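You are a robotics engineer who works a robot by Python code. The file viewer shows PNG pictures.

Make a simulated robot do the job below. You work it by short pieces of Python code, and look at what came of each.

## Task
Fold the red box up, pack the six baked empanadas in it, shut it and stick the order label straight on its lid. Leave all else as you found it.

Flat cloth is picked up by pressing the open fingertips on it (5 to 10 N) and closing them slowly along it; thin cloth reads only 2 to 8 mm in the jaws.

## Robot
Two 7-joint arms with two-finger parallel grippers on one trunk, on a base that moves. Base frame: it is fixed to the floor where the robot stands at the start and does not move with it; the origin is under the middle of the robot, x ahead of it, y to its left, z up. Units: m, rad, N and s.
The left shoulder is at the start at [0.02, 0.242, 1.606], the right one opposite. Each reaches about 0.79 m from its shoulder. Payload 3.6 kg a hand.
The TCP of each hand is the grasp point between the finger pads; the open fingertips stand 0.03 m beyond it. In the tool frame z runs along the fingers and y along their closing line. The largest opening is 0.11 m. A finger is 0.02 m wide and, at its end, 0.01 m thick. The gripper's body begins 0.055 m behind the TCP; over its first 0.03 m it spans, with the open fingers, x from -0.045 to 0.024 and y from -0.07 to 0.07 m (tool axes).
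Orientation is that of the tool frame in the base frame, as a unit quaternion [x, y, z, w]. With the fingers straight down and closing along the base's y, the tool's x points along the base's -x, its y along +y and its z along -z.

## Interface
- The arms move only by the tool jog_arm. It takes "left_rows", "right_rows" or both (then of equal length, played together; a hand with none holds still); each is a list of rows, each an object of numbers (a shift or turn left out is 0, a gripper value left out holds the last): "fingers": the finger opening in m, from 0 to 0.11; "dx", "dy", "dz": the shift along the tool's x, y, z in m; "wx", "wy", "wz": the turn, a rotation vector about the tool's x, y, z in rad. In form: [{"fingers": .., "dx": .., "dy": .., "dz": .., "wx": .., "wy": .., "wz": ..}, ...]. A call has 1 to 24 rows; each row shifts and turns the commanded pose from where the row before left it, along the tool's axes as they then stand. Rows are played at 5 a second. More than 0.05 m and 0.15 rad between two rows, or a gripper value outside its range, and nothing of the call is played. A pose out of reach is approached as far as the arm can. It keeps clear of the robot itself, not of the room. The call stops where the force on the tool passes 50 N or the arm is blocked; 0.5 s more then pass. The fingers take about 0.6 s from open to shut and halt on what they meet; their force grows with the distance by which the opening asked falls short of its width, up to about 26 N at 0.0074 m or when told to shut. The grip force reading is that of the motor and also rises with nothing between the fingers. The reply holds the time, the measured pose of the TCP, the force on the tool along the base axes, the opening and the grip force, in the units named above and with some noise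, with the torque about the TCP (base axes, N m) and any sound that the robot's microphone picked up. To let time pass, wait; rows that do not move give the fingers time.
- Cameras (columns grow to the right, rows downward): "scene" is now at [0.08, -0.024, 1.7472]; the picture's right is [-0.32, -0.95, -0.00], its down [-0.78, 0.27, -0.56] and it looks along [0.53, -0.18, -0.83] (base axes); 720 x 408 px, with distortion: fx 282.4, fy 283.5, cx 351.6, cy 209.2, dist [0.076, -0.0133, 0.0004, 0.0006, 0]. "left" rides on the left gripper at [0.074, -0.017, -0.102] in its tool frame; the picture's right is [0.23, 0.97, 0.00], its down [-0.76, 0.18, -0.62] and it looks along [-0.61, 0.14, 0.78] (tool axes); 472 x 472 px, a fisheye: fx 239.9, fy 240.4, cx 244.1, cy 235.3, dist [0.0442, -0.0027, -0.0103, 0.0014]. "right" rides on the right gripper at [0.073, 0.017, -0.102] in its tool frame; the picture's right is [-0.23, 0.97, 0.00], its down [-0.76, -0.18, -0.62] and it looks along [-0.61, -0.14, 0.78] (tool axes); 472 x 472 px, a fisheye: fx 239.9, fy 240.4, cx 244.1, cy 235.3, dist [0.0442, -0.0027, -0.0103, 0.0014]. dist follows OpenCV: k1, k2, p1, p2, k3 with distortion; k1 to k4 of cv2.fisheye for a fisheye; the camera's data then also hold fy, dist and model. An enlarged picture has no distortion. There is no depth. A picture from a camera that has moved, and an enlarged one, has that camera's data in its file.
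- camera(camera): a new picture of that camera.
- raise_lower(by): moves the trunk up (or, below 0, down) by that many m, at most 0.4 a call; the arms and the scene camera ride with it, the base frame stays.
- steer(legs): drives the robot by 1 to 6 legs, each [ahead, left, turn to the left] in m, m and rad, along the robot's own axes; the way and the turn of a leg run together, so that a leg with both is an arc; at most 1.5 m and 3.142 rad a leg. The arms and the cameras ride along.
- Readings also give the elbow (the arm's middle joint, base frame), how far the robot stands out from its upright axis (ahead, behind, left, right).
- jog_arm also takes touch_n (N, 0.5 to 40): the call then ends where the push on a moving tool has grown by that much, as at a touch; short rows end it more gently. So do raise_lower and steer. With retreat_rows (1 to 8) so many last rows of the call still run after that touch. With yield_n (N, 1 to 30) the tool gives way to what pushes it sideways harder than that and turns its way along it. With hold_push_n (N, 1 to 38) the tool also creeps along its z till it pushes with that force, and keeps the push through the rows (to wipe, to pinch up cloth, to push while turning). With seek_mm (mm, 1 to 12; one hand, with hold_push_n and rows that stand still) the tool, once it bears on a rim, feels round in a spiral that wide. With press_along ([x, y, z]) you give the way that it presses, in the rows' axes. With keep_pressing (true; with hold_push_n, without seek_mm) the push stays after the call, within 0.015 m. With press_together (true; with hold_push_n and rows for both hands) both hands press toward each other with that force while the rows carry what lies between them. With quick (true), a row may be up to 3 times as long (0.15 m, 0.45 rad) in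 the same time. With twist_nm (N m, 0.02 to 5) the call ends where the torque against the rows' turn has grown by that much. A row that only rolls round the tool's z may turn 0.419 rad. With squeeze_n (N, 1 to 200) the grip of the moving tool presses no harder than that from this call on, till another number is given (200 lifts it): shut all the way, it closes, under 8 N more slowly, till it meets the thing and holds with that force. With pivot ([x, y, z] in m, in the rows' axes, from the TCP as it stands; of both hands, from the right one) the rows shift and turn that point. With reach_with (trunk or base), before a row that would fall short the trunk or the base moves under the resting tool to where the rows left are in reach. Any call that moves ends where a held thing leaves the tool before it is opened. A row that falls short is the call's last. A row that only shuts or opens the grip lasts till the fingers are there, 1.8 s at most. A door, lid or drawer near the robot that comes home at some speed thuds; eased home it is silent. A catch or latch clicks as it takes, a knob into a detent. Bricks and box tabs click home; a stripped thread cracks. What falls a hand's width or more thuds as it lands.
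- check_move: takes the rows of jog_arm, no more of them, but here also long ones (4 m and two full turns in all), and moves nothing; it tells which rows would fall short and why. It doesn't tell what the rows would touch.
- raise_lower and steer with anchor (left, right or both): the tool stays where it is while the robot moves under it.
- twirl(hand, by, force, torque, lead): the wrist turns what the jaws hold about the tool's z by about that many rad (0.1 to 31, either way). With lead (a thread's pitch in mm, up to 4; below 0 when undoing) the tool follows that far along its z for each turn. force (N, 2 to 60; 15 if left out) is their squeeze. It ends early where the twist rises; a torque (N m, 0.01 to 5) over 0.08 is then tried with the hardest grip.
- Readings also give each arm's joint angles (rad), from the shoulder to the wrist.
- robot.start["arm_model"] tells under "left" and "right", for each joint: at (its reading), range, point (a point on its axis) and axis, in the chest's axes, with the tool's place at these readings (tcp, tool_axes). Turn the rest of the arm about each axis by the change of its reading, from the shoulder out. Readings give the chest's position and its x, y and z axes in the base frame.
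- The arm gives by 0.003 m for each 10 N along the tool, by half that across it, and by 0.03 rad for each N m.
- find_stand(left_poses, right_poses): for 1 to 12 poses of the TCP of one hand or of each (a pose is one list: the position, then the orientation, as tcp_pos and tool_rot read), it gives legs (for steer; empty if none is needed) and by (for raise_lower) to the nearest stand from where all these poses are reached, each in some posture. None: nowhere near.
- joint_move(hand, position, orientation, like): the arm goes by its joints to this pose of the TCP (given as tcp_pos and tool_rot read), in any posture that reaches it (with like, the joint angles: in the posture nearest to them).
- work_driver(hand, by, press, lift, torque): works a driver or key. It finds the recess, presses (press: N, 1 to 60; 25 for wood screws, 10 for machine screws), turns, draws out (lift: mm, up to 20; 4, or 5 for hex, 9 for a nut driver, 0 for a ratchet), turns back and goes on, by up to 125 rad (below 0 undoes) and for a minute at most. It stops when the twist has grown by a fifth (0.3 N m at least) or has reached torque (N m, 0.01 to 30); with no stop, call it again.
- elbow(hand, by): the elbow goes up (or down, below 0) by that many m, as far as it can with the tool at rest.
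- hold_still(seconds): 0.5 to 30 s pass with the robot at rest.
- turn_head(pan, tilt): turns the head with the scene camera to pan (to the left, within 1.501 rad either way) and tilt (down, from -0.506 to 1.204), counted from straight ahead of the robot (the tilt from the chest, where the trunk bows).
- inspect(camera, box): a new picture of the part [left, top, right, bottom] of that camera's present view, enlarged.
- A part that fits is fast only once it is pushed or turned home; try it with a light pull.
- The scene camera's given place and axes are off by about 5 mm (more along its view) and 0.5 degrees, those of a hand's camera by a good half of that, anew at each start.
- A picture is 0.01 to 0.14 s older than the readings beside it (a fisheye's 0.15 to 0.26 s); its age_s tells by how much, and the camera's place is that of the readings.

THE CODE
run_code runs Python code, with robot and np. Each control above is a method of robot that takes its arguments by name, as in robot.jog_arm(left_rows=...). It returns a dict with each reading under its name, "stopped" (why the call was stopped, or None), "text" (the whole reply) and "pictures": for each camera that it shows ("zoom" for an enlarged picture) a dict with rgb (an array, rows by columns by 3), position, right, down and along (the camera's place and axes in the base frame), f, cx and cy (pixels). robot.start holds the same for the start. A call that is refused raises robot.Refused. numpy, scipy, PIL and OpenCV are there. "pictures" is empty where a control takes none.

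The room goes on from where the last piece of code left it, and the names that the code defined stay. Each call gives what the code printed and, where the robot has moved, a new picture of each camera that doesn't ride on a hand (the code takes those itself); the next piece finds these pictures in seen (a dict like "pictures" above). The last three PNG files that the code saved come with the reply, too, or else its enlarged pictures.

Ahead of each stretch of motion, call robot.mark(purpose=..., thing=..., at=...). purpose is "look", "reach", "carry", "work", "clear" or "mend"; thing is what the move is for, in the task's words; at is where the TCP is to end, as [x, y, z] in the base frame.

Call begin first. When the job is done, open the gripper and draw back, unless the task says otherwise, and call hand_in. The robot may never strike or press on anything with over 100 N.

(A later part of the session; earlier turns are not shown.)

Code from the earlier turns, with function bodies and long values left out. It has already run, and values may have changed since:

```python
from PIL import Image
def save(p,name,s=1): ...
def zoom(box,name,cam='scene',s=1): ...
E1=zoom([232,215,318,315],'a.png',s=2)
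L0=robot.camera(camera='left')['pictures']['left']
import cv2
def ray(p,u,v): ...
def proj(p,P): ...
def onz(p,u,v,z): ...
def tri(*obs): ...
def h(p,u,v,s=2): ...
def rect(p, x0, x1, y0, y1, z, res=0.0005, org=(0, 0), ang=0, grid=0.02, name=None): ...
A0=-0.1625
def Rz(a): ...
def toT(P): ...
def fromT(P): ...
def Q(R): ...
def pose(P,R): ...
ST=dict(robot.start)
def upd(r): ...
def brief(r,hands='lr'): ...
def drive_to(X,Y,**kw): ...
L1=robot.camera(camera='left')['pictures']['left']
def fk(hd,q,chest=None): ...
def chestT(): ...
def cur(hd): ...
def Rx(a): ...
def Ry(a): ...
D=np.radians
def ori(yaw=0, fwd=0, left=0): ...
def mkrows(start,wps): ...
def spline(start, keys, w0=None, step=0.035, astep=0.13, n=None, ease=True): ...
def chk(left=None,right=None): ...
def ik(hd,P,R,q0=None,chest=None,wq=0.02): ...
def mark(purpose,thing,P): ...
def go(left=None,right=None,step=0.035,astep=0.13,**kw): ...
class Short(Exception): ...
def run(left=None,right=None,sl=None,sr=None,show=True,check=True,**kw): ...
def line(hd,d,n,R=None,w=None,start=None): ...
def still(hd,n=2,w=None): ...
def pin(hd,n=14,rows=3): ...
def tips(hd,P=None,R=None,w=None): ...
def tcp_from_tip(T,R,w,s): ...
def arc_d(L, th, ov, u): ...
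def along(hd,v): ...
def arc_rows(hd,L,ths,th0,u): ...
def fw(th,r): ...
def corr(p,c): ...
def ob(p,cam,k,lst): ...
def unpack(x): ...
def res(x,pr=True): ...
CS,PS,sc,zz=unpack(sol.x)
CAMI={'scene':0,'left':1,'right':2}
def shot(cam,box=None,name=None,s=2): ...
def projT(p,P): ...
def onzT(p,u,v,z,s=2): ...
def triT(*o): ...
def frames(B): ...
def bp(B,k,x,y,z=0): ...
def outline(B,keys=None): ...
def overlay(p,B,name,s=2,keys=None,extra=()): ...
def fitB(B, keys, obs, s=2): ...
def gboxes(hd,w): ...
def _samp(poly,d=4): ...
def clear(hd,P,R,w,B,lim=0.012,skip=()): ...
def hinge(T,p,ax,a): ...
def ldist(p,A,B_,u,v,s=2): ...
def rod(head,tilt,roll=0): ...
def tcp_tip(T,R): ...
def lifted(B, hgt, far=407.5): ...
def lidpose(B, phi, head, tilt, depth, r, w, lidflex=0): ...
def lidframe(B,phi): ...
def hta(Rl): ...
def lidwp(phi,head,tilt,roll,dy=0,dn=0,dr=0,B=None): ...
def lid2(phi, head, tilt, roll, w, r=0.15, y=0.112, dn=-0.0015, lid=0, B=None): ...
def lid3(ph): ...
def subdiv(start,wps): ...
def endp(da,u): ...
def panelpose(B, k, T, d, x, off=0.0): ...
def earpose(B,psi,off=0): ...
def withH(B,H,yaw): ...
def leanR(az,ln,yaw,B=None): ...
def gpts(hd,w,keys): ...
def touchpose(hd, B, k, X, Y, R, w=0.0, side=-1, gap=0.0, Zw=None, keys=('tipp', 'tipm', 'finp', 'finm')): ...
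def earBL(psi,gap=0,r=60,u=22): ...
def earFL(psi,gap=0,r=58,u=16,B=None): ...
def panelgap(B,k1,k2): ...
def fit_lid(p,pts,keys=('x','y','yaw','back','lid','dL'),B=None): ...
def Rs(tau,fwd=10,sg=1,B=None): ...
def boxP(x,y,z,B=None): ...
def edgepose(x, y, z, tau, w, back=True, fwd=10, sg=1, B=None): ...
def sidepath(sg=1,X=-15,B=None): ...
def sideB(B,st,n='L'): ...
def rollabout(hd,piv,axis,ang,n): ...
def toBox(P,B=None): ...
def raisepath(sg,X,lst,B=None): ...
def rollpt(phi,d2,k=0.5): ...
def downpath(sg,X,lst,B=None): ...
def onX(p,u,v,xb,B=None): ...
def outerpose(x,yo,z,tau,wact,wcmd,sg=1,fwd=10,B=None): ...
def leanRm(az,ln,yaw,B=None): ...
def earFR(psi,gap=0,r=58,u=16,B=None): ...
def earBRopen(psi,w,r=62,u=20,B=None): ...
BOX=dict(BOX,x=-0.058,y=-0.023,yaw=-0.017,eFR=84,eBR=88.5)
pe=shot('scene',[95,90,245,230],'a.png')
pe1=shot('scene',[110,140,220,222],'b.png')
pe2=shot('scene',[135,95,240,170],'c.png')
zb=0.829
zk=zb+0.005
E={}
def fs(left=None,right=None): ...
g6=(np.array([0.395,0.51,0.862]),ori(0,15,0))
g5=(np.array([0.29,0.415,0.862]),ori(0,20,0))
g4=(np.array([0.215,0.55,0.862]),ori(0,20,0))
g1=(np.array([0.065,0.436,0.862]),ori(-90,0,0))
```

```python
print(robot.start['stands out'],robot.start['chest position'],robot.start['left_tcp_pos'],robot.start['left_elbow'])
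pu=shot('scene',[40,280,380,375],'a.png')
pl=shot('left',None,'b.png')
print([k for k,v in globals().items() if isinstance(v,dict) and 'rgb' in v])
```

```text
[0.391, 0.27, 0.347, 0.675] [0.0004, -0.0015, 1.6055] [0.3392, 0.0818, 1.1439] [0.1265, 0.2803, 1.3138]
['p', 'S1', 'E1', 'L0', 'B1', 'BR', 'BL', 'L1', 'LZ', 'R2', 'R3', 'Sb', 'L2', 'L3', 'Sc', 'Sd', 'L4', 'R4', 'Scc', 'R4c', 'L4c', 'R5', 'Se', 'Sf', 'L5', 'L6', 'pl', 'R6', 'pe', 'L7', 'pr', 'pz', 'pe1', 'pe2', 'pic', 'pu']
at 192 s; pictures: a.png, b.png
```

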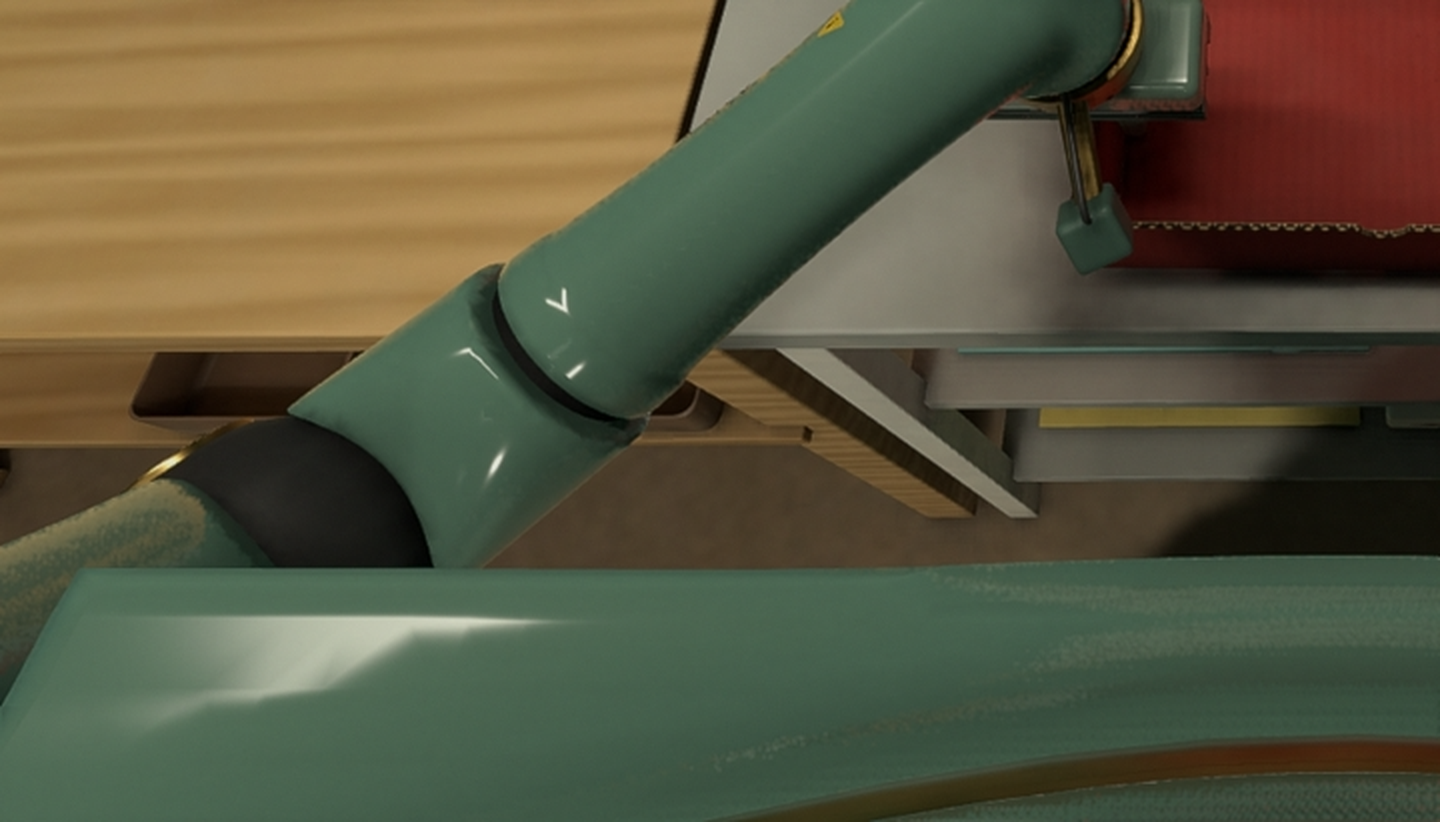

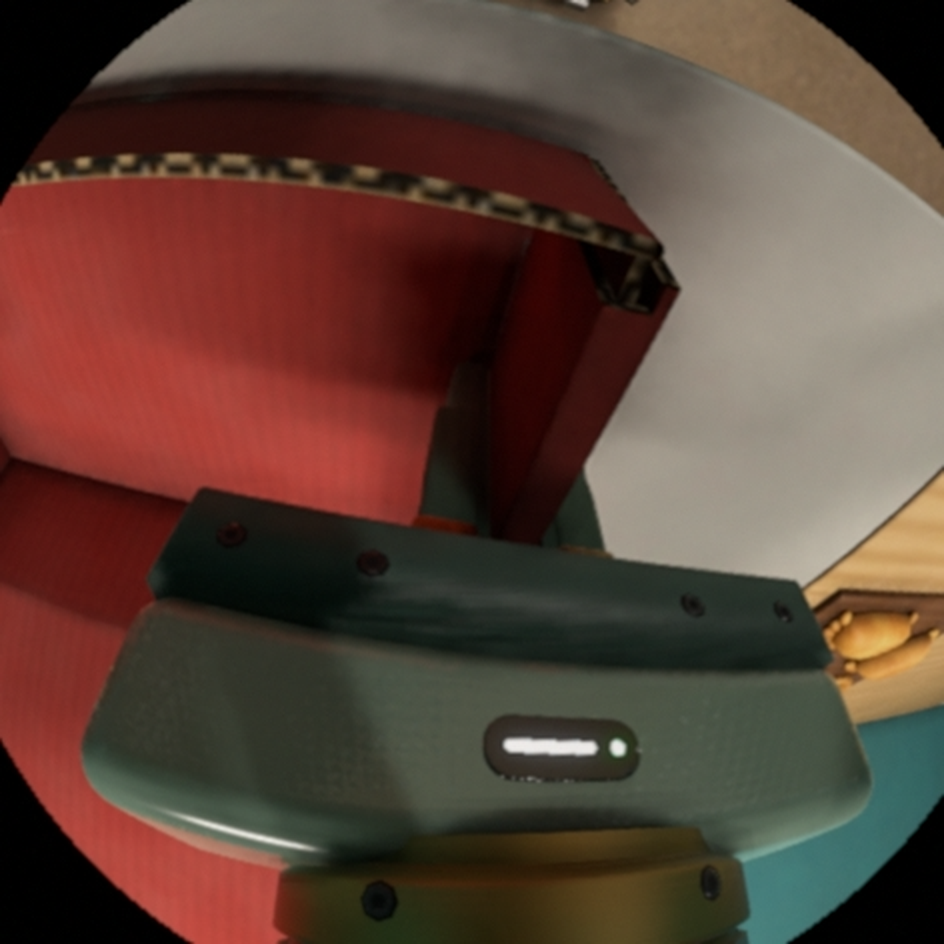

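```python
for n,uv in (('steel leg foot',(1008,518)),('steel leg foot2',(1038,516)),('wood leg foot',(928,518)),('wood leg2',(975,516))): print(n,onzT(pu,*uv,0.0))
for z in (0.12,0.2,0.3): print(z,'steel shelf',onzT(pu,1200,480,z),'wood shelf',onzT(pu,700,445,z))
names=['S1','E1','L0','L1','R2','R3','L2','L3','L4','R4','R5','L5','L6','R6','L7']
ims=[]
for n in names:
    q=globals()[n];print(n,q['rgb'].shape,toT(q['position']),np.round(Rz(-A0)@np.array(q['along']),2))
    ims.append(np.array(Image.fromarray(q['rgb']).resize((300,300))))
while len(ims)%5: ims.append(np.zeros((300,300,3),np.uint8))
Image.fromarray(np.vstack([np.hstack(ims[i:i+5]) for i in range(0,len(ims),5)])).save('a.png')
save(E1,'b.png',2)
```

```text
steel leg foot [-0.1544  0.3299  0.    ]
steel leg foot2 [-0.1527  0.2991  0.    ]
wood leg foot [-0.1542  0.4128  0.    ]
wood leg2 [-0.1524  0.3643  0.    ]
0.12 steel shelf [-0.1373  0.1226  0.12  ] wood shelf [-0.1041  0.6126  0.12  ]
0.2 steel shelf [-0.1496  0.1157  0.2   ] wood shelf [-0.1185  0.576   0.2   ]
0.3 steel shelf [-0.1651  0.107   0.3   ] wood shelf [-0.1364  0.5303  0.3   ]
S1 (408, 720, 3) [-0.5335  0.2485  1.7676] [ 0.75 -0.07 -0.66]
E1 (411, 720, 3) [-0.5335  0.2485  1.7676] [ 0.75 -0.07 -0.66]
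L0 (472, 472, 3) [-0.3794  0.361   1.2459] [ 0.58  0.24 -0.78]
L1 (472, 472, 3) [-0.1857  0.0659  1.0463] [ 0.61  0.14 -0.78]
R2 (472, 472, 3) [-0.1329 -0.1196  0.9841] [ 0.19  0.61 -0.77]
R3 (472, 472, 3) [-0.1299 -0.1074  1.0195] [ 0.46  0.61 -0.65]
L2 (472, 472, 3) [0.0094 0.1671 0.9393] [ 0.15 -0.76 -0.64]
L3 (472, 472, 3) [0.0094 0.1671 0.9393] [ 0.15 -0.76 -0.64]
L4 (472, 472, 3) [0.0095 0.167  0.9393] [ 0.15 -0.76 -0.64]
R4 (472, 472, 3) [-0.1299 -0.1074  1.0195] [ 0.46  0.61 -0.65]
R5 (472, 472, 3) [-0.0954 -0.1016  0.9935] [ 0.14  0.61 -0.78]
L5 (472, 472, 3) [0.0811 0.1866 0.952 ] [ 0.8   0.06 -0.59]
L6 (472, 472, 3) [-0.1749  0.1445  0.9844] [ 1.   -0.02  0.05]
R6 (472, 472, 3) [-0.1605 -0.1437  0.9278] [ 0.89 -0.14 -0.44]
L7 (472, 472, 3) [-0.1661  0.1418  0.937 ] [ 0.88 -0.14 -0.46]
at 192 s; pictures: a.png, b.png
```

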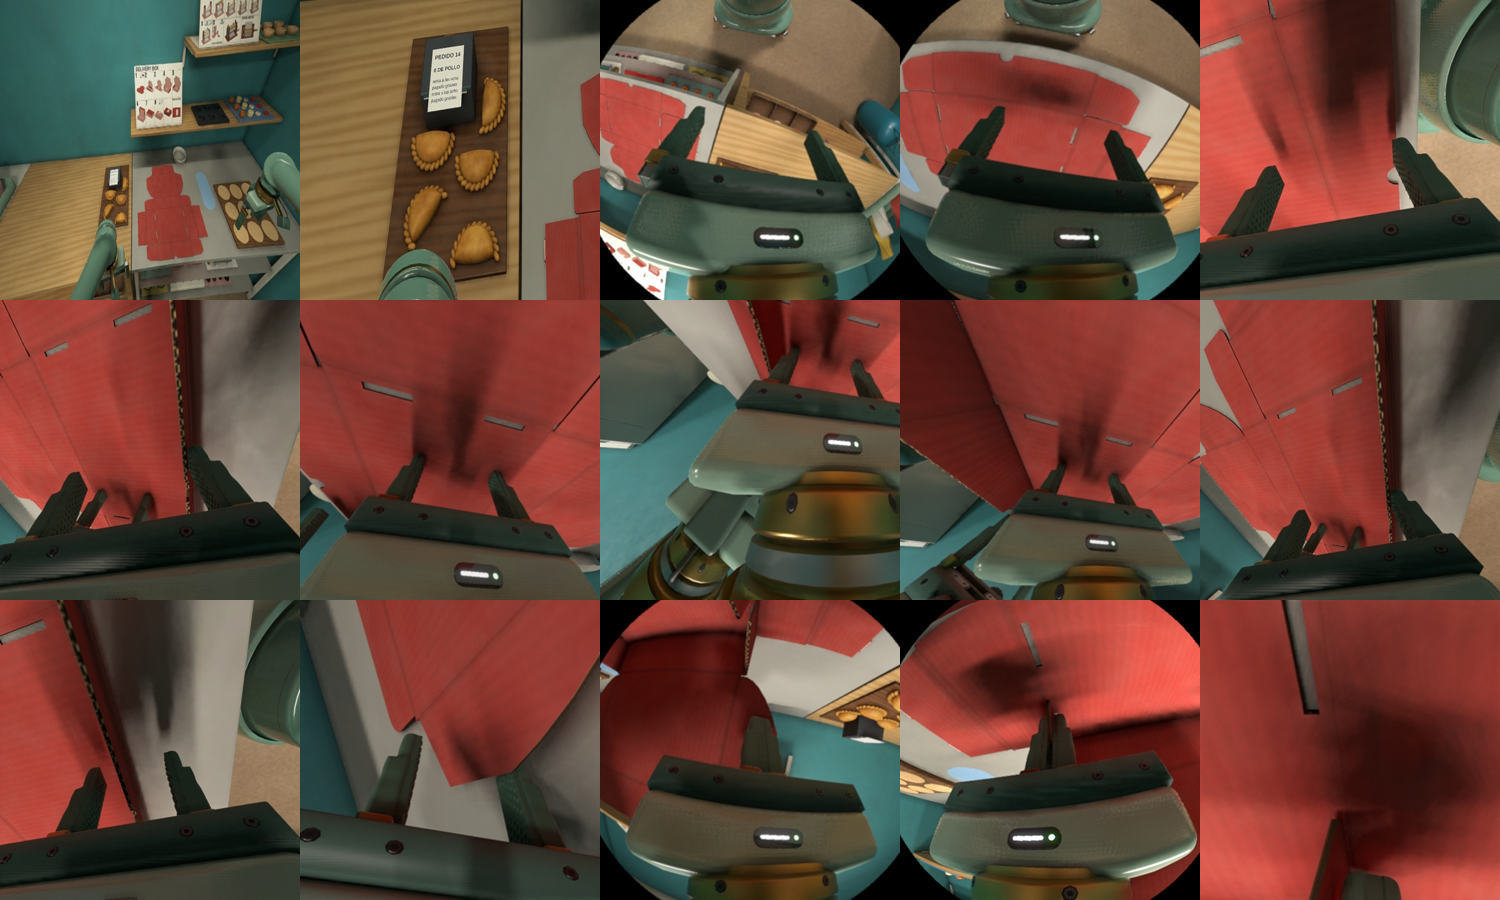

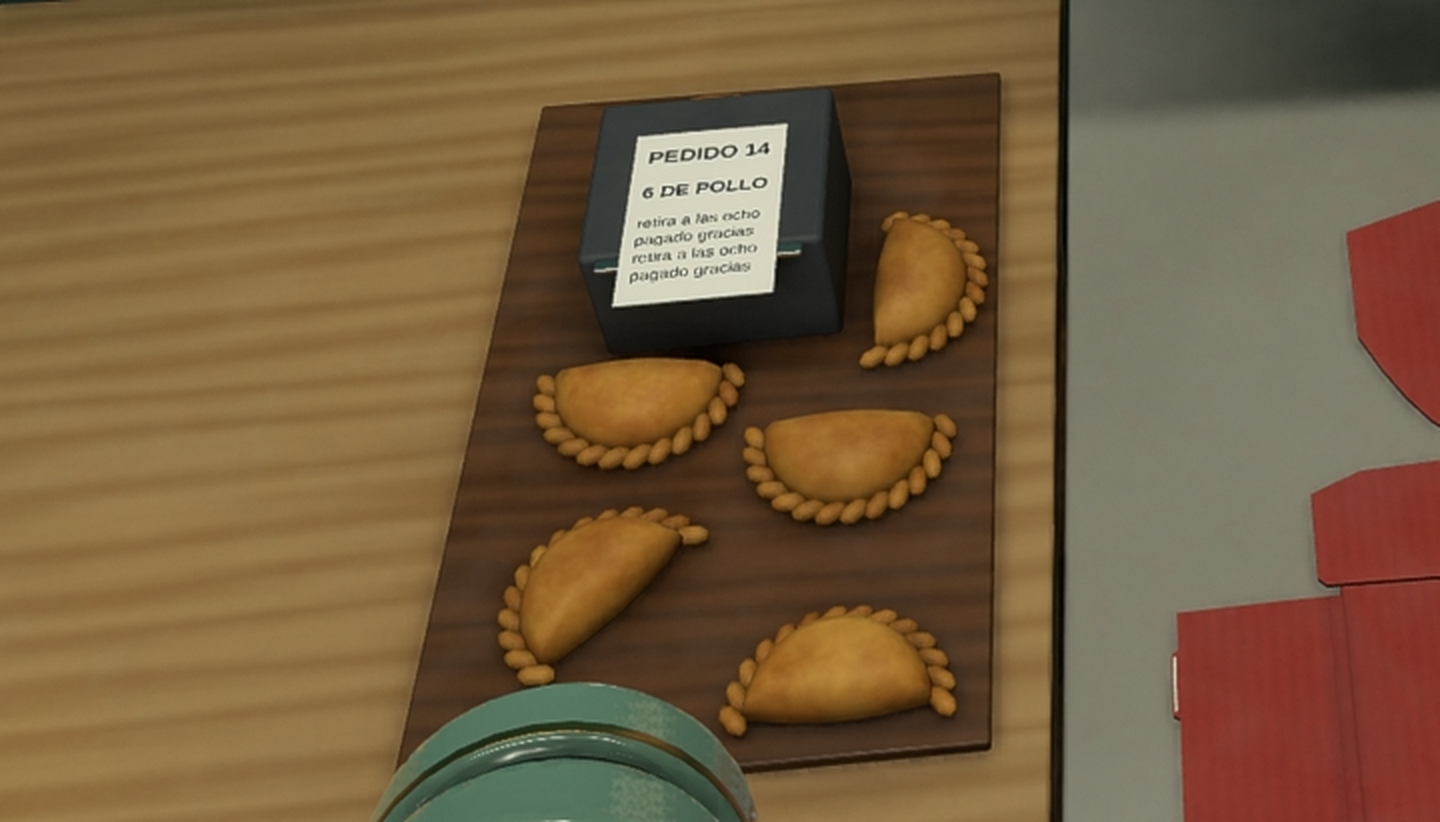

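```python
save(L0,'a.png',2);save(L1,'b.png',2)
print(E1.keys(),pe.keys(),L0.keys())
```

```text
dict_keys(['position', 'right', 'down', 'along', 'f', 'cx', 'cy', 'age_s', 'rgb']) dict_keys(['position', 'right', 'down', 'along', 'f', 'cx', 'cy', 'age_s', 'rgb']) dict_keys(['position', 'right', 'down', 'along', 'f', 'cx', 'cy', 'fy', 'dist', 'model', 'age_s', 'rgb'])
at 192 s; pictures: a.png, b.png
```

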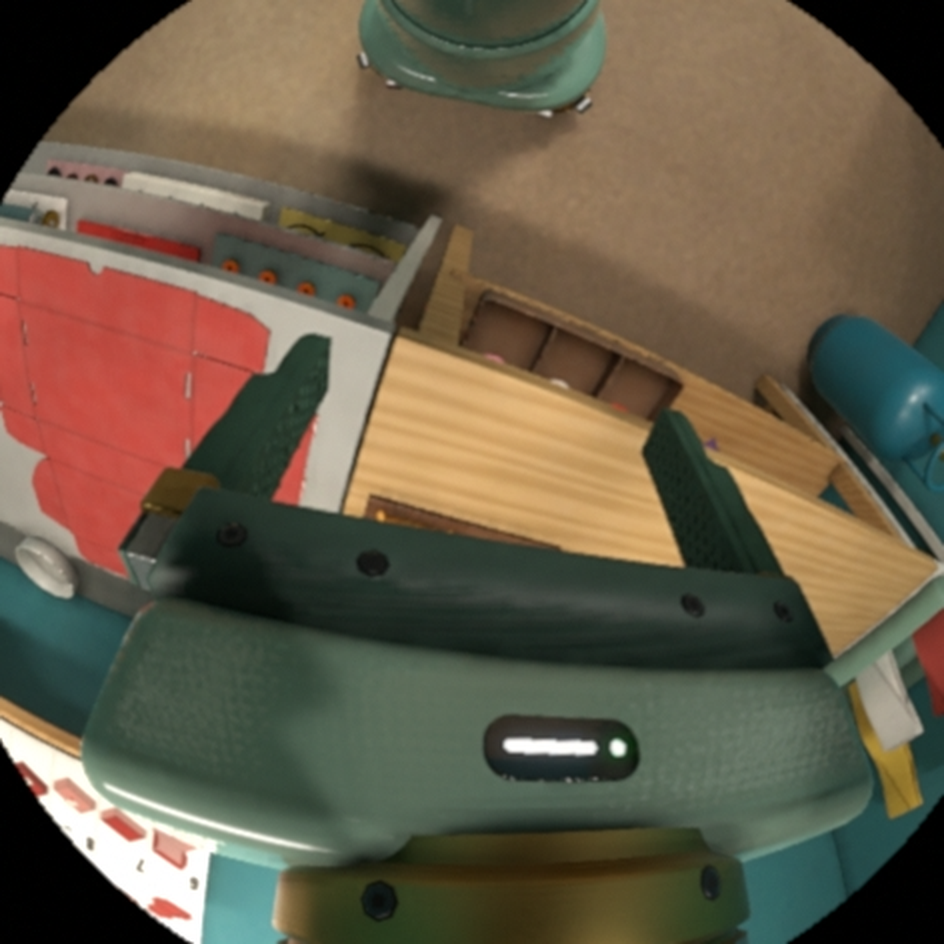

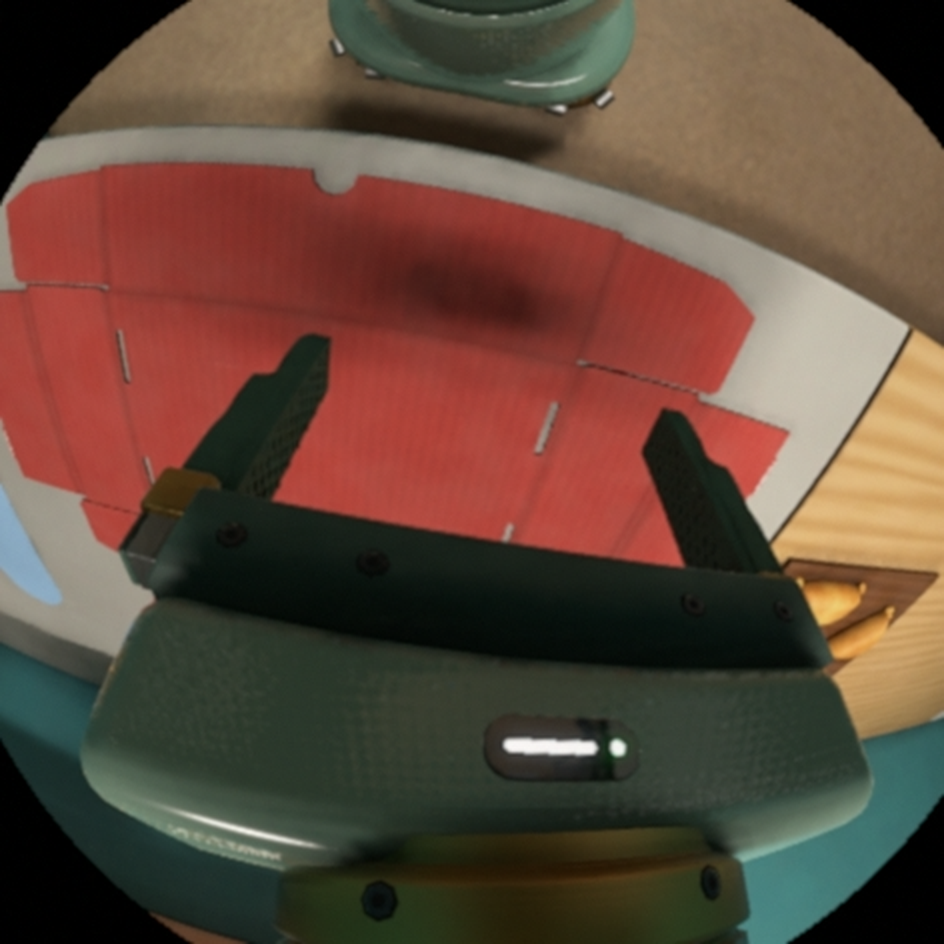

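```python
for z in (0.06,0.1):
    print(z,[np.round(fromT(onzT(L0,*uv,z))[:2],3) for uv in ((360,66),(393,88),(546,117),(590,108))])
for z in (0.15,0.25):
    print(z,[np.round(fromT(onzT(L0,*uv,z))[:2],3) for uv in ((360,30),(400,84),(470,102),(540,109),(590,88),(606,45))])
print(CS)
for nm,Ea in (('asis',E1),('corr',corr(E1,CS[CAMI['scene']]))):
    print(nm)
    for n,a,b in (('1a',(732,721),(pe1,668,727)),('1b',(943,702),(pe1,1040,718)),('2a',(536,675),(pe1,357,627)),('2b',(693,535),(pe1,691,411)),('3b',(945,426),(pe1,1175,257)),('4b',(734,375),(pe1,837,150)),('5a',(873,356),(pe2,876,635)),('boardNR',(990,745),(pe,921,757)),('boardFR',(1000,73),(pe,1111,105)),('lab1',(612,306),(pe2,272,482)),('lab2',(773,292),(pe2,588,472)),('lab3',(787,124),(pe2,712,164)),('lab4',(638,136),(pe2,420,172)),('prFR',(832,89),(pe2,822,104)),('prNR',(820,239),(pe2,722,383)),('bar',(802,254),(pe2,668,409))):
        print(n,*triT((Ea,)+a,b))
```

```text
0.06 [array([ 0.139, -0.257]), array([ 0.181, -0.173]), array([0.177, 0.174]), array([0.127, 0.264])]
0.1 [array([ 0.143, -0.246]), array([ 0.184, -0.165]), array([0.18 , 0.171]), array([0.131, 0.257])]
0.15 [array([ 0.068, -0.249]), array([ 0.177, -0.142]), array([0.19 , 0.007]), array([0.17, 0.15]), array([0.095, 0.237]), array([-0.008,  0.244])]
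0.25 [array([ 0.086, -0.22 ]), array([ 0.185, -0.123]), array([0.197, 0.013]), array([0.179, 0.142]), array([0.11 , 0.221]), array([0.016, 0.227])]
[[-0.005  -0.004  -0.0088 -0.0014 -0.0052  0.0007]
 [-0.0037  0.0009 -0.0065 -0.0025  0.0023 -0.0011]
 [-0.0002  0.0022 -0.0008  0.0014 -0.0023  0.0009]]
asis
1a [0.0276 0.4648 0.8561] [0.0004 0.0004]
1b [0.0281 0.3752 0.8579] [0.0008 0.0008]
2a [0.0578 0.5522 0.8553] [0.0002 0.0002]
2b [0.1237 0.4926 0.8566] [0.0001 0.0001]
3b [0.1736 0.3801 0.8586] [0.0001 0.0001]
4b [0.2141 0.4836 0.8574] [0.0003 0.0003]
5a [0.2178 0.4168 0.8594] [0.0006 0.0006]
boardNR [0.0126 0.3557 0.848 ] [0.0014 0.0014]
boardFR [0.4179 0.3608 0.8524] [0.0011 0.0011]
lab1 [0.2074 0.5279 0.9213] [0.0003 0.0003]
lab2 [0.2086 0.4539 0.9225] [0.0001 0.0001]
lab3 [0.3168 0.4571 0.924 ] [0.0005 0.0005]
lab4 [0.3154 0.5304 0.9233] [0.0007 0.0007]
prFR [0.341  0.4368 0.9231] [0.0004 0.0004]
prNR [0.2443 0.4359 0.9174] [0.0003 0.0003]
bar [0.2313 0.4428 0.9215] [0.0006 0.0006]
corr
1a [0.0431 0.4839 0.8316] [0.0005 0.0005]
1b [0.0441 0.391  0.8326] [0.0008 0.0008]
2a [0.0742 0.5747 0.831 ] [0.0003 0.0003]
2b [0.1433 0.5133 0.8315] [0.0004 0.0004]
3b [0.1962 0.3968 0.8323] [0.0003 0.0003]
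4b [0.2379 0.5044 0.8317] [0.0002 0.0002]
5a [0.2422 0.435  0.8333] [0.0001 0.0001]
boardNR [0.0281 0.3709 0.8222] [0.0014 0.0014]
boardFR [0.4523 0.3775 0.8243] [0. 0.]
lab1 [0.23   0.5497 0.8992] [0.0002 0.0002]
lab2 [0.2316 0.473  0.9001] [0.0005 0.0005]
lab3 [0.3445 0.4767 0.9012] [0.0003 0.0003]
lab4 [0.3428 0.5528 0.9008] [0.0001 0.0001]
prFR [0.37   0.4557 0.9   ] [0.0005 0.0005]
prNR [0.2691 0.4545 0.8944] [0.0004 0.0004]
bar [0.2554 0.4615 0.8989] [0. 0.]
at 192 s; pictures: none, as the robot has not moved
```

```python
def drive2(X,Y,hdg,**kw):
    x,y,th=ST['robot x, y, heading'];G=fromT([X,Y,0]);d=Rz(-th)@(G-np.array([x,y,0]));a=A0+D(hdg)-th
    V=np.array([[np.sin(a)/a,-(1-np.cos(a))/a],[(1-np.cos(a))/a,np.sin(a)/a]]) if abs(a)>1e-4 else np.eye(2)
    l=np.linalg.solve(V,d[:2])
    return upd(robot.steer(legs=[[float(l[0]),float(l[1]),float(a)]],**kw))
def stand():
    x,y,th=ST['robot x, y, heading'];return toT([x,y,0])[:2],np.degrees(th-A0)
print(stand())
HL0,HR0=cur('left'),cur('right')
BOX=dict(BOX,sR=90,t1R=85,t2R=95,t1L=85,t2L=95,eFR=90,eBR=90)
relL=toBox(HL0[0]);relR=toBox(HR0[0]);print(relL,relR)
mark('carry','red box',np.array([0.04,0.21,0.855]))
r=run(left=line('left',[0,0,0.0275],3)+[(HL0[0]+[0,0,0.0275],HL0[1])],right=line('right',[0,0,0.0315],3)+[(HR0[0]+[0,0,0.0315],HR0[1])])
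```

```text
(array([-0.4503,  0.0038]), np.float64(-0.08594366926962356))
[-18.3 135.2  32.7] [ -18.1 -135.2   32.2]
t=193.0 stopped=None
left P=[-0.0755  0.1123  0.8728] z=[ 0.168 -0.005 -0.986] y=[ 0.015  1.    -0.003] F=[-0.1 -4.  -0.1] T=[-0.17 -0.05  0.11] w=0.0090 g=26.1
right P=[-0.0782 -0.159   0.8719] z=[ 0.164  0.    -0.986] y=[0.012 1.    0.002] F=[-0.4  4.   1. ] T=[0.27 0.1  0.05] w=0.0094 g=14.5
left joints allow a turn about the tool's z of: [4.887, -1.745]
right joints allow a turn about the tool's z of: [1.92, -4.887]
at 193 s; pictures: scene
```

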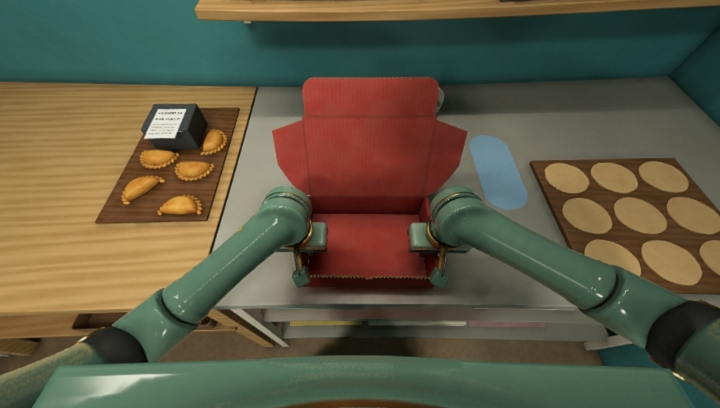

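```python
r=drive2(-0.438,0.27,-30);brief(r);print(stand(),r['stands out'])
```

```text
t=195.6 stopped=None
left P=[-0.0587  0.1793  0.8738] z=[ 0.146 -0.088 -0.985] y=[ 0.506  0.863 -0.002] F=[-1.4 -4.1 -0.7] T=[-0.1   0.23  0.19] w=0.0090 g=26.3
right P=[-0.193  -0.0554  0.8716] z=[ 0.147 -0.08  -0.986] y=[0.505 0.863 0.005] F=[2.8 4.4 0.5] T=[ 0.17 -0.19  0.01] w=0.0094 g=15.1
(array([-0.4355,  0.2751]), np.float64(-29.937044795585518)) [0.409, 0.303, 0.391, 0.471]
at 196 s; pictures: scene
```

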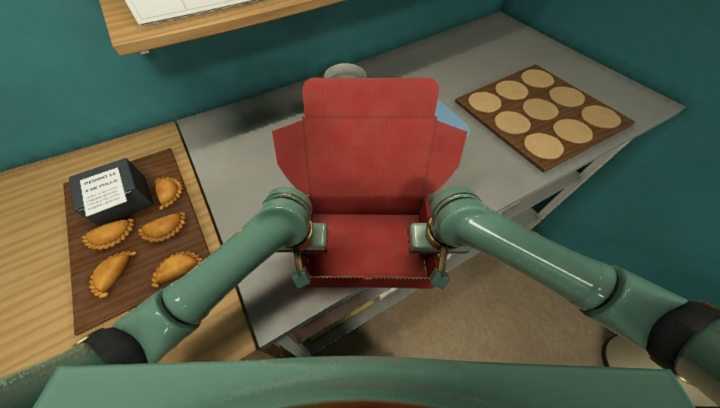

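```python
PL,RL=cur('left');PR,RR=cur('right')
d=PL-PR;yawB=np.arctan2(d[1],d[0])-np.pi/2
c=(PL+PR)/2+Rz(yawB)@np.array([0.0182,0,0]);print(c,np.degrees(yawB))
sh=np.array([-0.010,0.088,0])-np.array([c[0],c[1],0])
dz=0.8545-(PL[2]+PR[2])/2-0.002
kl=[(PL+sh*0.8+[0,0,-0.004],RL),(PL+sh+[0,0,dz],RL)];kr=[(PR+sh*0.8+[0,0,-0.004],RR),(PR+sh+[0,0,dz],RR)]
mark('carry','red box',kl[-1][0])
wl=spline((PL,RL),kl,None,0.022);wr=spline((PR,RR),kr,None,0.022)
r=run(left=wl+[wl[-1]],right=wr+[wr[-1]])
PL,RL=cur('left');PR,RR=cur('right')
d=PL-PR;yawB=np.arctan2(d[1],d[0])-np.pi/2
c=(PL+PR)/2+Rz(yawB)@np.array([0.0182,0,0]);print(c,np.degrees(yawB))
BOX=dict(BOX,x=float(c[0]),y=float(c[1]),yaw=float(yawB))
mark('clear','red box',PL+[0,0,0.004])
r=run(left=line('left',[0,0,0.005],2,w=0.034)+[(PL+[0,0,0.005],RL,0.034)],right=line('right',[0,0,0.005],2,w=0.034)+[(PR+[0,0,0.005],RR,0.034)],squeeze_n=200)
pz=shot('left',[215,75,345,205],'a.png')
pzr=shot('right',[125,75,255,205],'b.png')
```

```text
[-0.11    0.0529  0.8727] -29.789462958149645
t=197.1 stopped=None
left P=[0.0416 0.2135 0.853 ] z=[ 0.153 -0.092 -0.984] y=[ 0.509  0.861 -0.001] F=[-0.4 -0.2  7.1] T=[0.4  0.82 0.05] w=0.0090 g=25.7
right P=[-0.0942 -0.0194  0.8543] z=[ 0.152 -0.085 -0.985] y=[0.507 0.862 0.004] F=[-1.7 -0.3  5.9] T=[-0.05  0.1  -0.1 ] w=0.0094 g=15.5
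left joints allow a turn about the tool's z of: [4.538, -2.269]
right joints allow a turn about the tool's z of: [1.92, -4.712]
[-0.0106  0.0879  0.8537] -30.241981001099973
t=198.7 stopped=None
left P=[0.0398 0.2154 0.8591] z=[ 0.146 -0.086 -0.986] y=[ 0.507  0.862 -0.   ] F=[ 0.  -0.3  0.3] T=[-0.04 -0.01 -0.02] w=0.0344 g=0.1
right P=[-0.0958 -0.0195  0.859 ] z=[ 0.143 -0.081 -0.986] y=[0.503 0.864 0.002] F=[-0.1 -0.4 -0.4] T=[0.01 0.04 0.01] w=0.0342 g=0.0
left joints allow a turn about the tool's z of: [4.538, -2.269]
right joints allow a turn about the tool's z of: [1.92, -4.712]
at 199 s; pictures: scene, a.png, b.png
```

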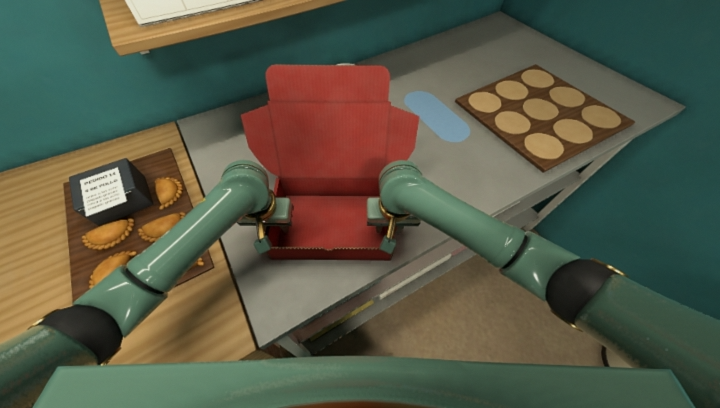

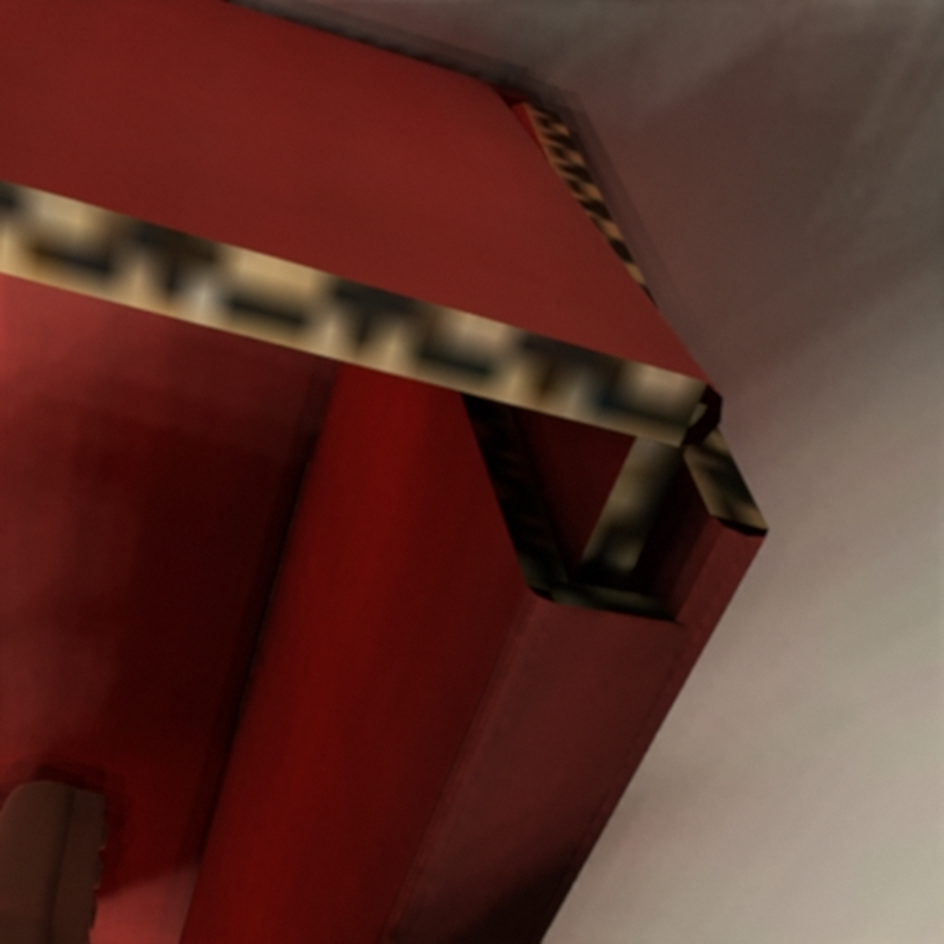

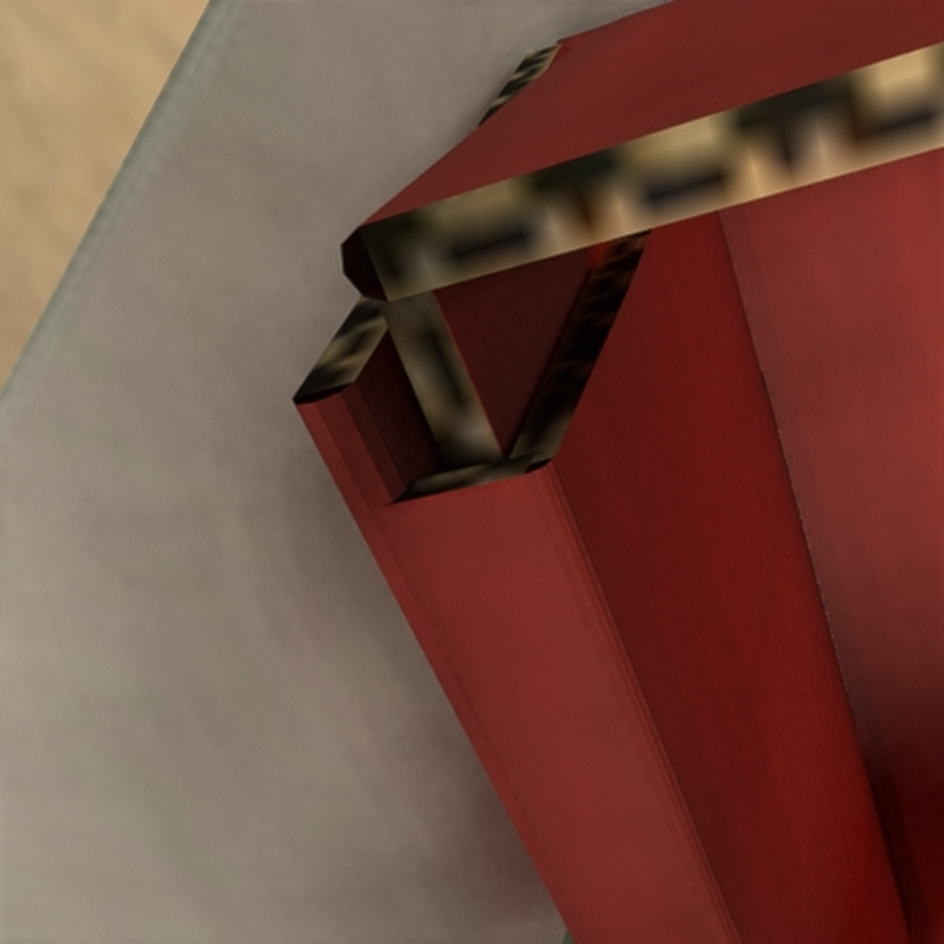

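```python
pe3=shot('scene',[60,150,215,255],'a.png')
E1c=corr(E1,CS[CAMI['scene']])
def ortho(p,x0,x1,y0,y1,z,res=0.0004):
    xs=np.arange(x1,x0,-res);ys=np.arange(y1,y0,-res);XX,YY=np.meshgrid(xs,ys,indexing='ij')
    uv=projT(p,np.c_[XX.ravel(),YY.ravel(),np.full(XX.size,z)]).reshape(len(xs),len(ys),2).astype(np.float32)
    im=cv2.remap(p['rgb'],uv[...,0],uv[...,1],cv2.INTER_CUBIC)
    for x in np.arange(np.ceil(x0/0.05)*0.05,x1,0.05):
        for y in np.arange(np.ceil(y0/0.05)*0.05,y1,0.05):
            cv2.drawMarker(im,(int(round((y1-y)/res)),int(round((x1-x)/res))),(0,255,255),cv2.MARKER_CROSS,7)
    return im
im=np.hstack([ortho(q,0.02,0.36,0.36,0.62,0.832) for q in (E1c,pe3)]);Image.fromarray(im).save('b.png');print(im.shape)
```

```text
(850, 1300, 3)
at 199 s; pictures: a.png, b.png
```

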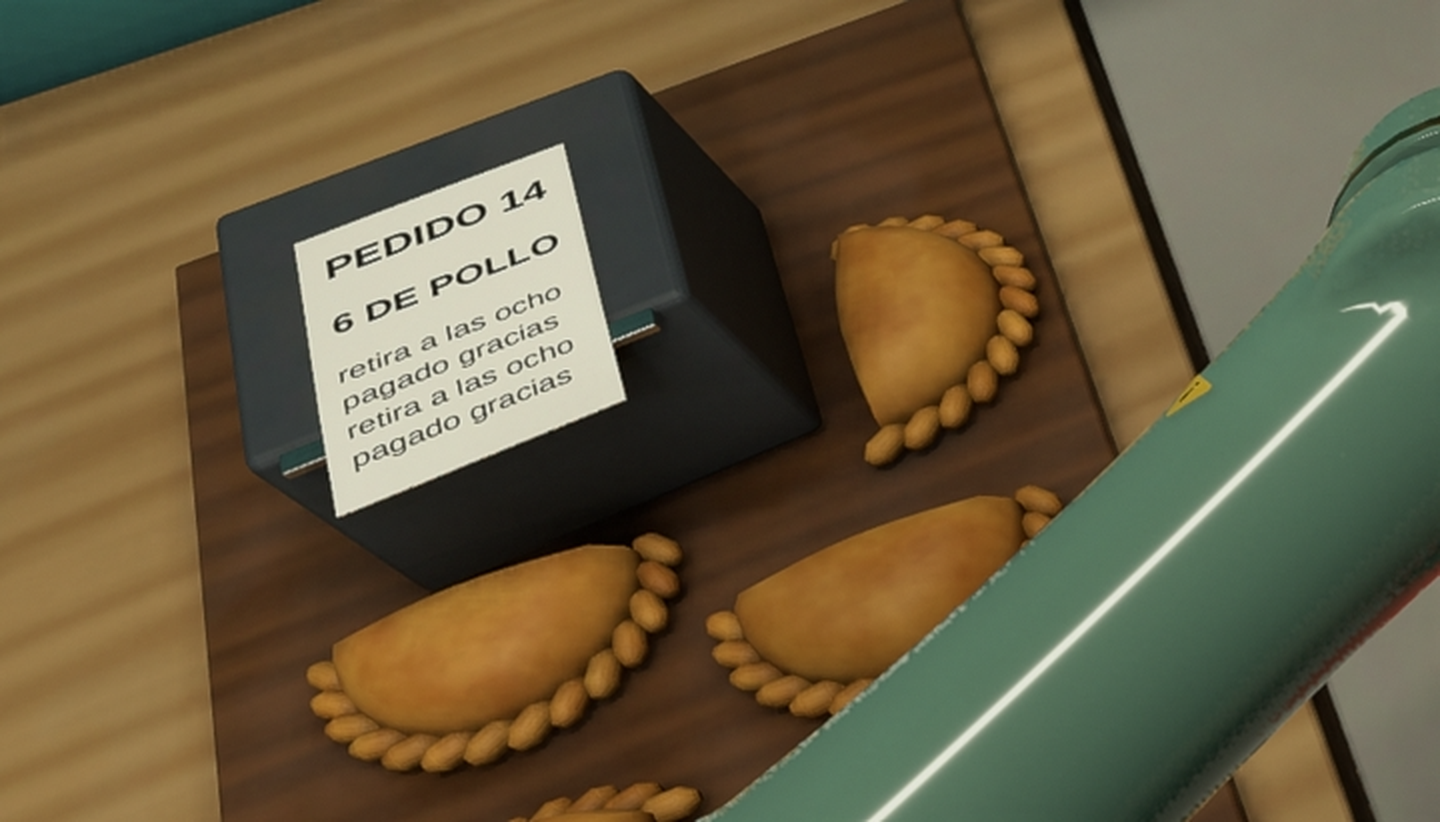

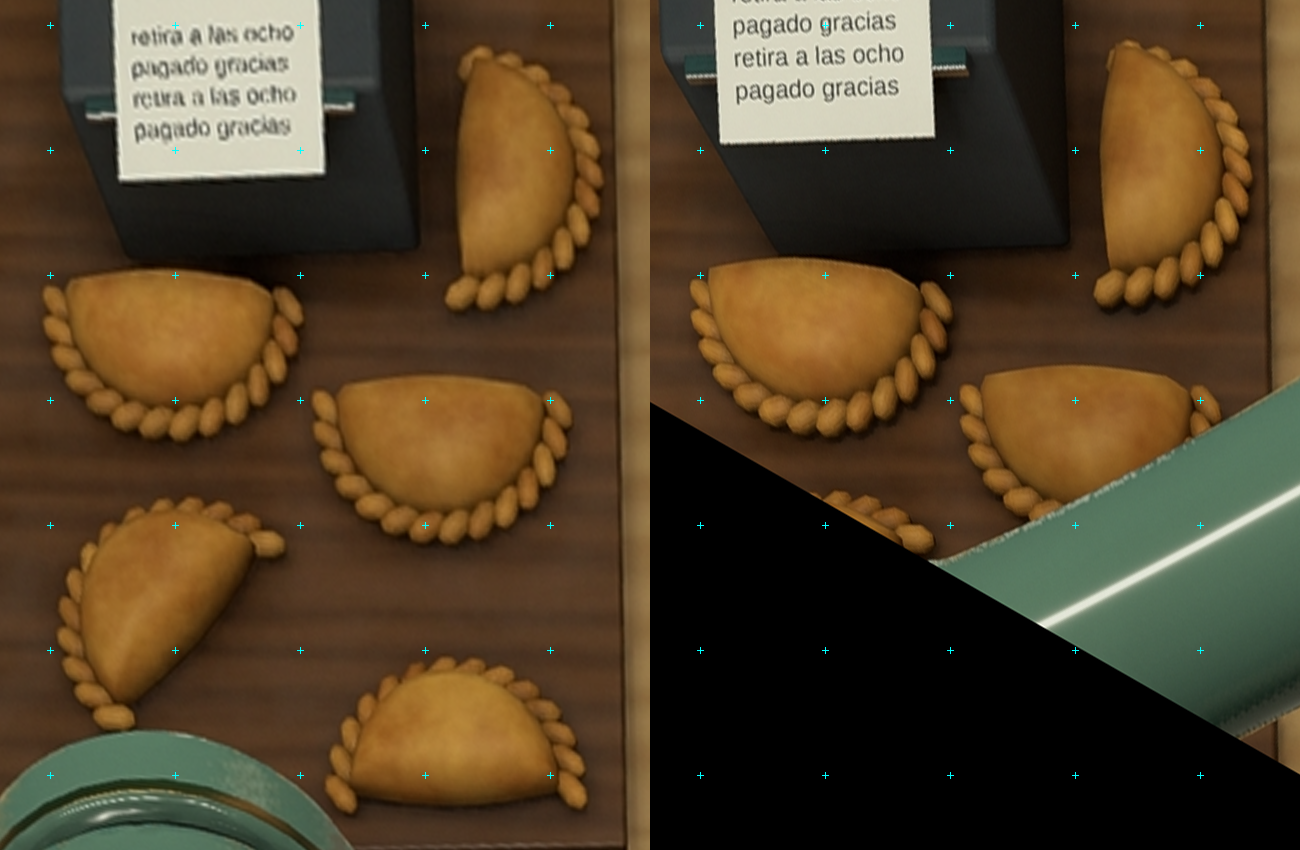

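```python
import time
from scipy.optimize import minimize
th_=np.linspace(0,np.pi,9)
DSH=np.vstack([np.c_[51.5*np.cos(th_),54.5*np.sin(th_)],[[-49,-7],[49,-7]]])
FG=[np.array([[-10,-19],[10,-19],[10,-5],[-10,-5.]]),np.array([[-10,54],[10,54],[10,68],[-10,68.]])]
def place(poly,x,y,f):
    c,s=np.cos(f),np.sin(f)  # v along f, u = v turned by -90; (x,y) is the grip centre (v=24.5)
    v=poly[:,1]-24.5;u=poly[:,0]
    return np.c_[x+v*c+u*s,y+v*s-u*c]
DIRS=np.c_[np.cos(np.arange(48)*np.pi/24),np.sin(np.arange(48)*np.pi/24)]
def gaps(z):
    z=z.reshape(6,3)
    S=[place(DSH,*q) for q in z];Fg=[[place(f,*q) for f in FG] for q in z]
    hs=np.array([(s@DIRS.T).max(0) for s in S]);hf=np.array([[(f@DIRS.T).max(0) for f in ff] for ff in Fg])
    ho=np.roll(hs,24,1);g=[]
    lim=np.array([89,129.5,89,129.5]);ix=[0,12,24,36]
    g.append((lim-hs[:,ix]).ravel());g.append((lim-2-hf[:,:,ix]).ravel())
    for i in range(6):
        for j in range(i):
            g.append([(-(hs[i]+ho[j])).max(),(-(hf[i,0]+ho[j])).max(),(-(hf[i,1]+ho[j])).max()])
    return np.concatenate(g)
def solve(z0):
    x0=np.r_[z0.ravel()/np.tile([50,50,1],6),-10.]
    sc=np.tile([50,50,1],6)
    r=minimize(lambda x:-x[-1]/10,x0,jac=lambda x:np.r_[np.zeros(18),-0.1],constraints=[dict(type='ineq',fun=lambda x:(gaps(x[:-1]*sc)-x[-1])/10)],method='SLSQP',options=dict(maxiter=40,eps=2e-3))
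    z=r.x[:-1]*sc;return gaps(z).min(),z.reshape(6,3)
rng=np.random.default_rng(0);RES=[];t0=time.time()
while time.time()-t0<40:
    cells=[(x,y) for y in (-86,0,86) for x in (44,-44)]
    idx=rng.permutation(6)
    z0=np.array([[cells[i][0]+rng.normal()*8,cells[i][1]+rng.normal()*12,rng.uniform(-np.pi,np.pi)] for i in idx])
    RES.append(solve(z0))
RES.sort(key=lambda a:-a[0]);print(len(RES),[round(a[0],1) for a in RES[:16]])
def drawlay(z,s=1.3):
    im=np.full((260,360,3),255,np.uint8);T=lambda q:np.round(np.c_[180-q[:,1]*s,130-q[:,0]*s]).astype(np.int32)
    cv2.polylines(im,[T(np.array([[89,129.5],[89,-129.5],[-89,-129.5],[-89,129.5]]))],True,(200,0,0),1)
    for i,q in enumerate(z):
        cv2.fillPoly(im,[T(place(DSH,*q))],(230,170,60))
    for i,q in enumerate(z):
        for f in FG: cv2.polylines(im,[T(place(f,*q))],True,(0,100,0),1)
        cv2.putText(im,str(i+1),tuple(T(q[None,:2])[0].tolist()),0,0.6,(0,0,0),2)
    return im
ims=[drawlay(a[1]) for a in RES[:12]]
Image.fromarray(np.vstack([np.hstack(ims[i:i+4]) for i in range(0,12,4)])).save('a.png')
```

```text
18 [np.float64(0.5), np.float64(0.3), np.float64(-0.1), np.float64(-0.7), np.float64(-0.7), np.float64(-1.0), np.float64(-1.3), np.float64(-1.4), np.float64(-1.8), np.float64(-1.8), np.float64(-1.8), np.float64(-1.8), np.float64(-2.5), np.float64(-2.7), np.float64(-2.8), np.float64(-3.3)]
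at 199 s; pictures: a.png
```

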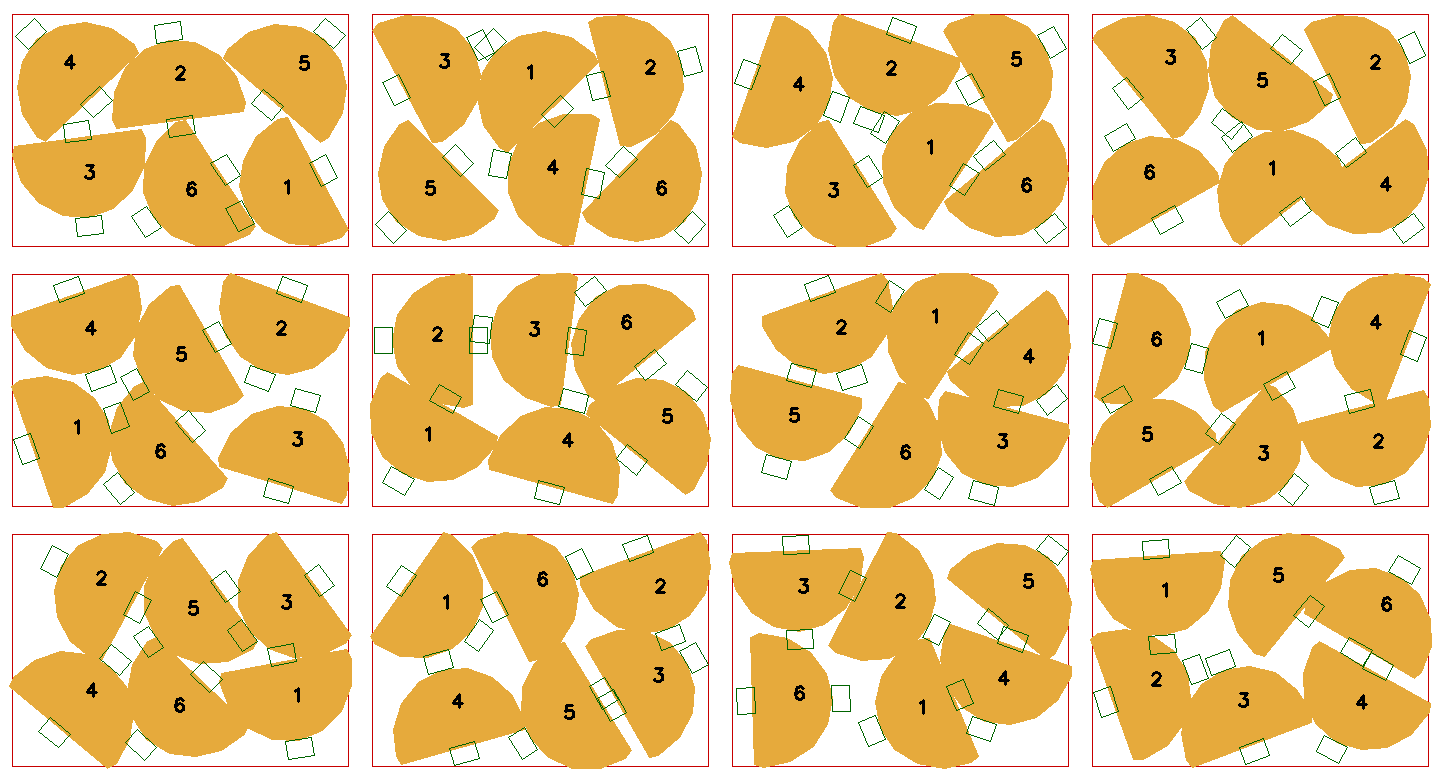

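```python
for n,f in (('B1','a.png'),('BR','b.png'),('BL','c.png')): save(globals()[n],f,2)
```

```text
at 199 s; pictures: a.png, b.png, c.png
```

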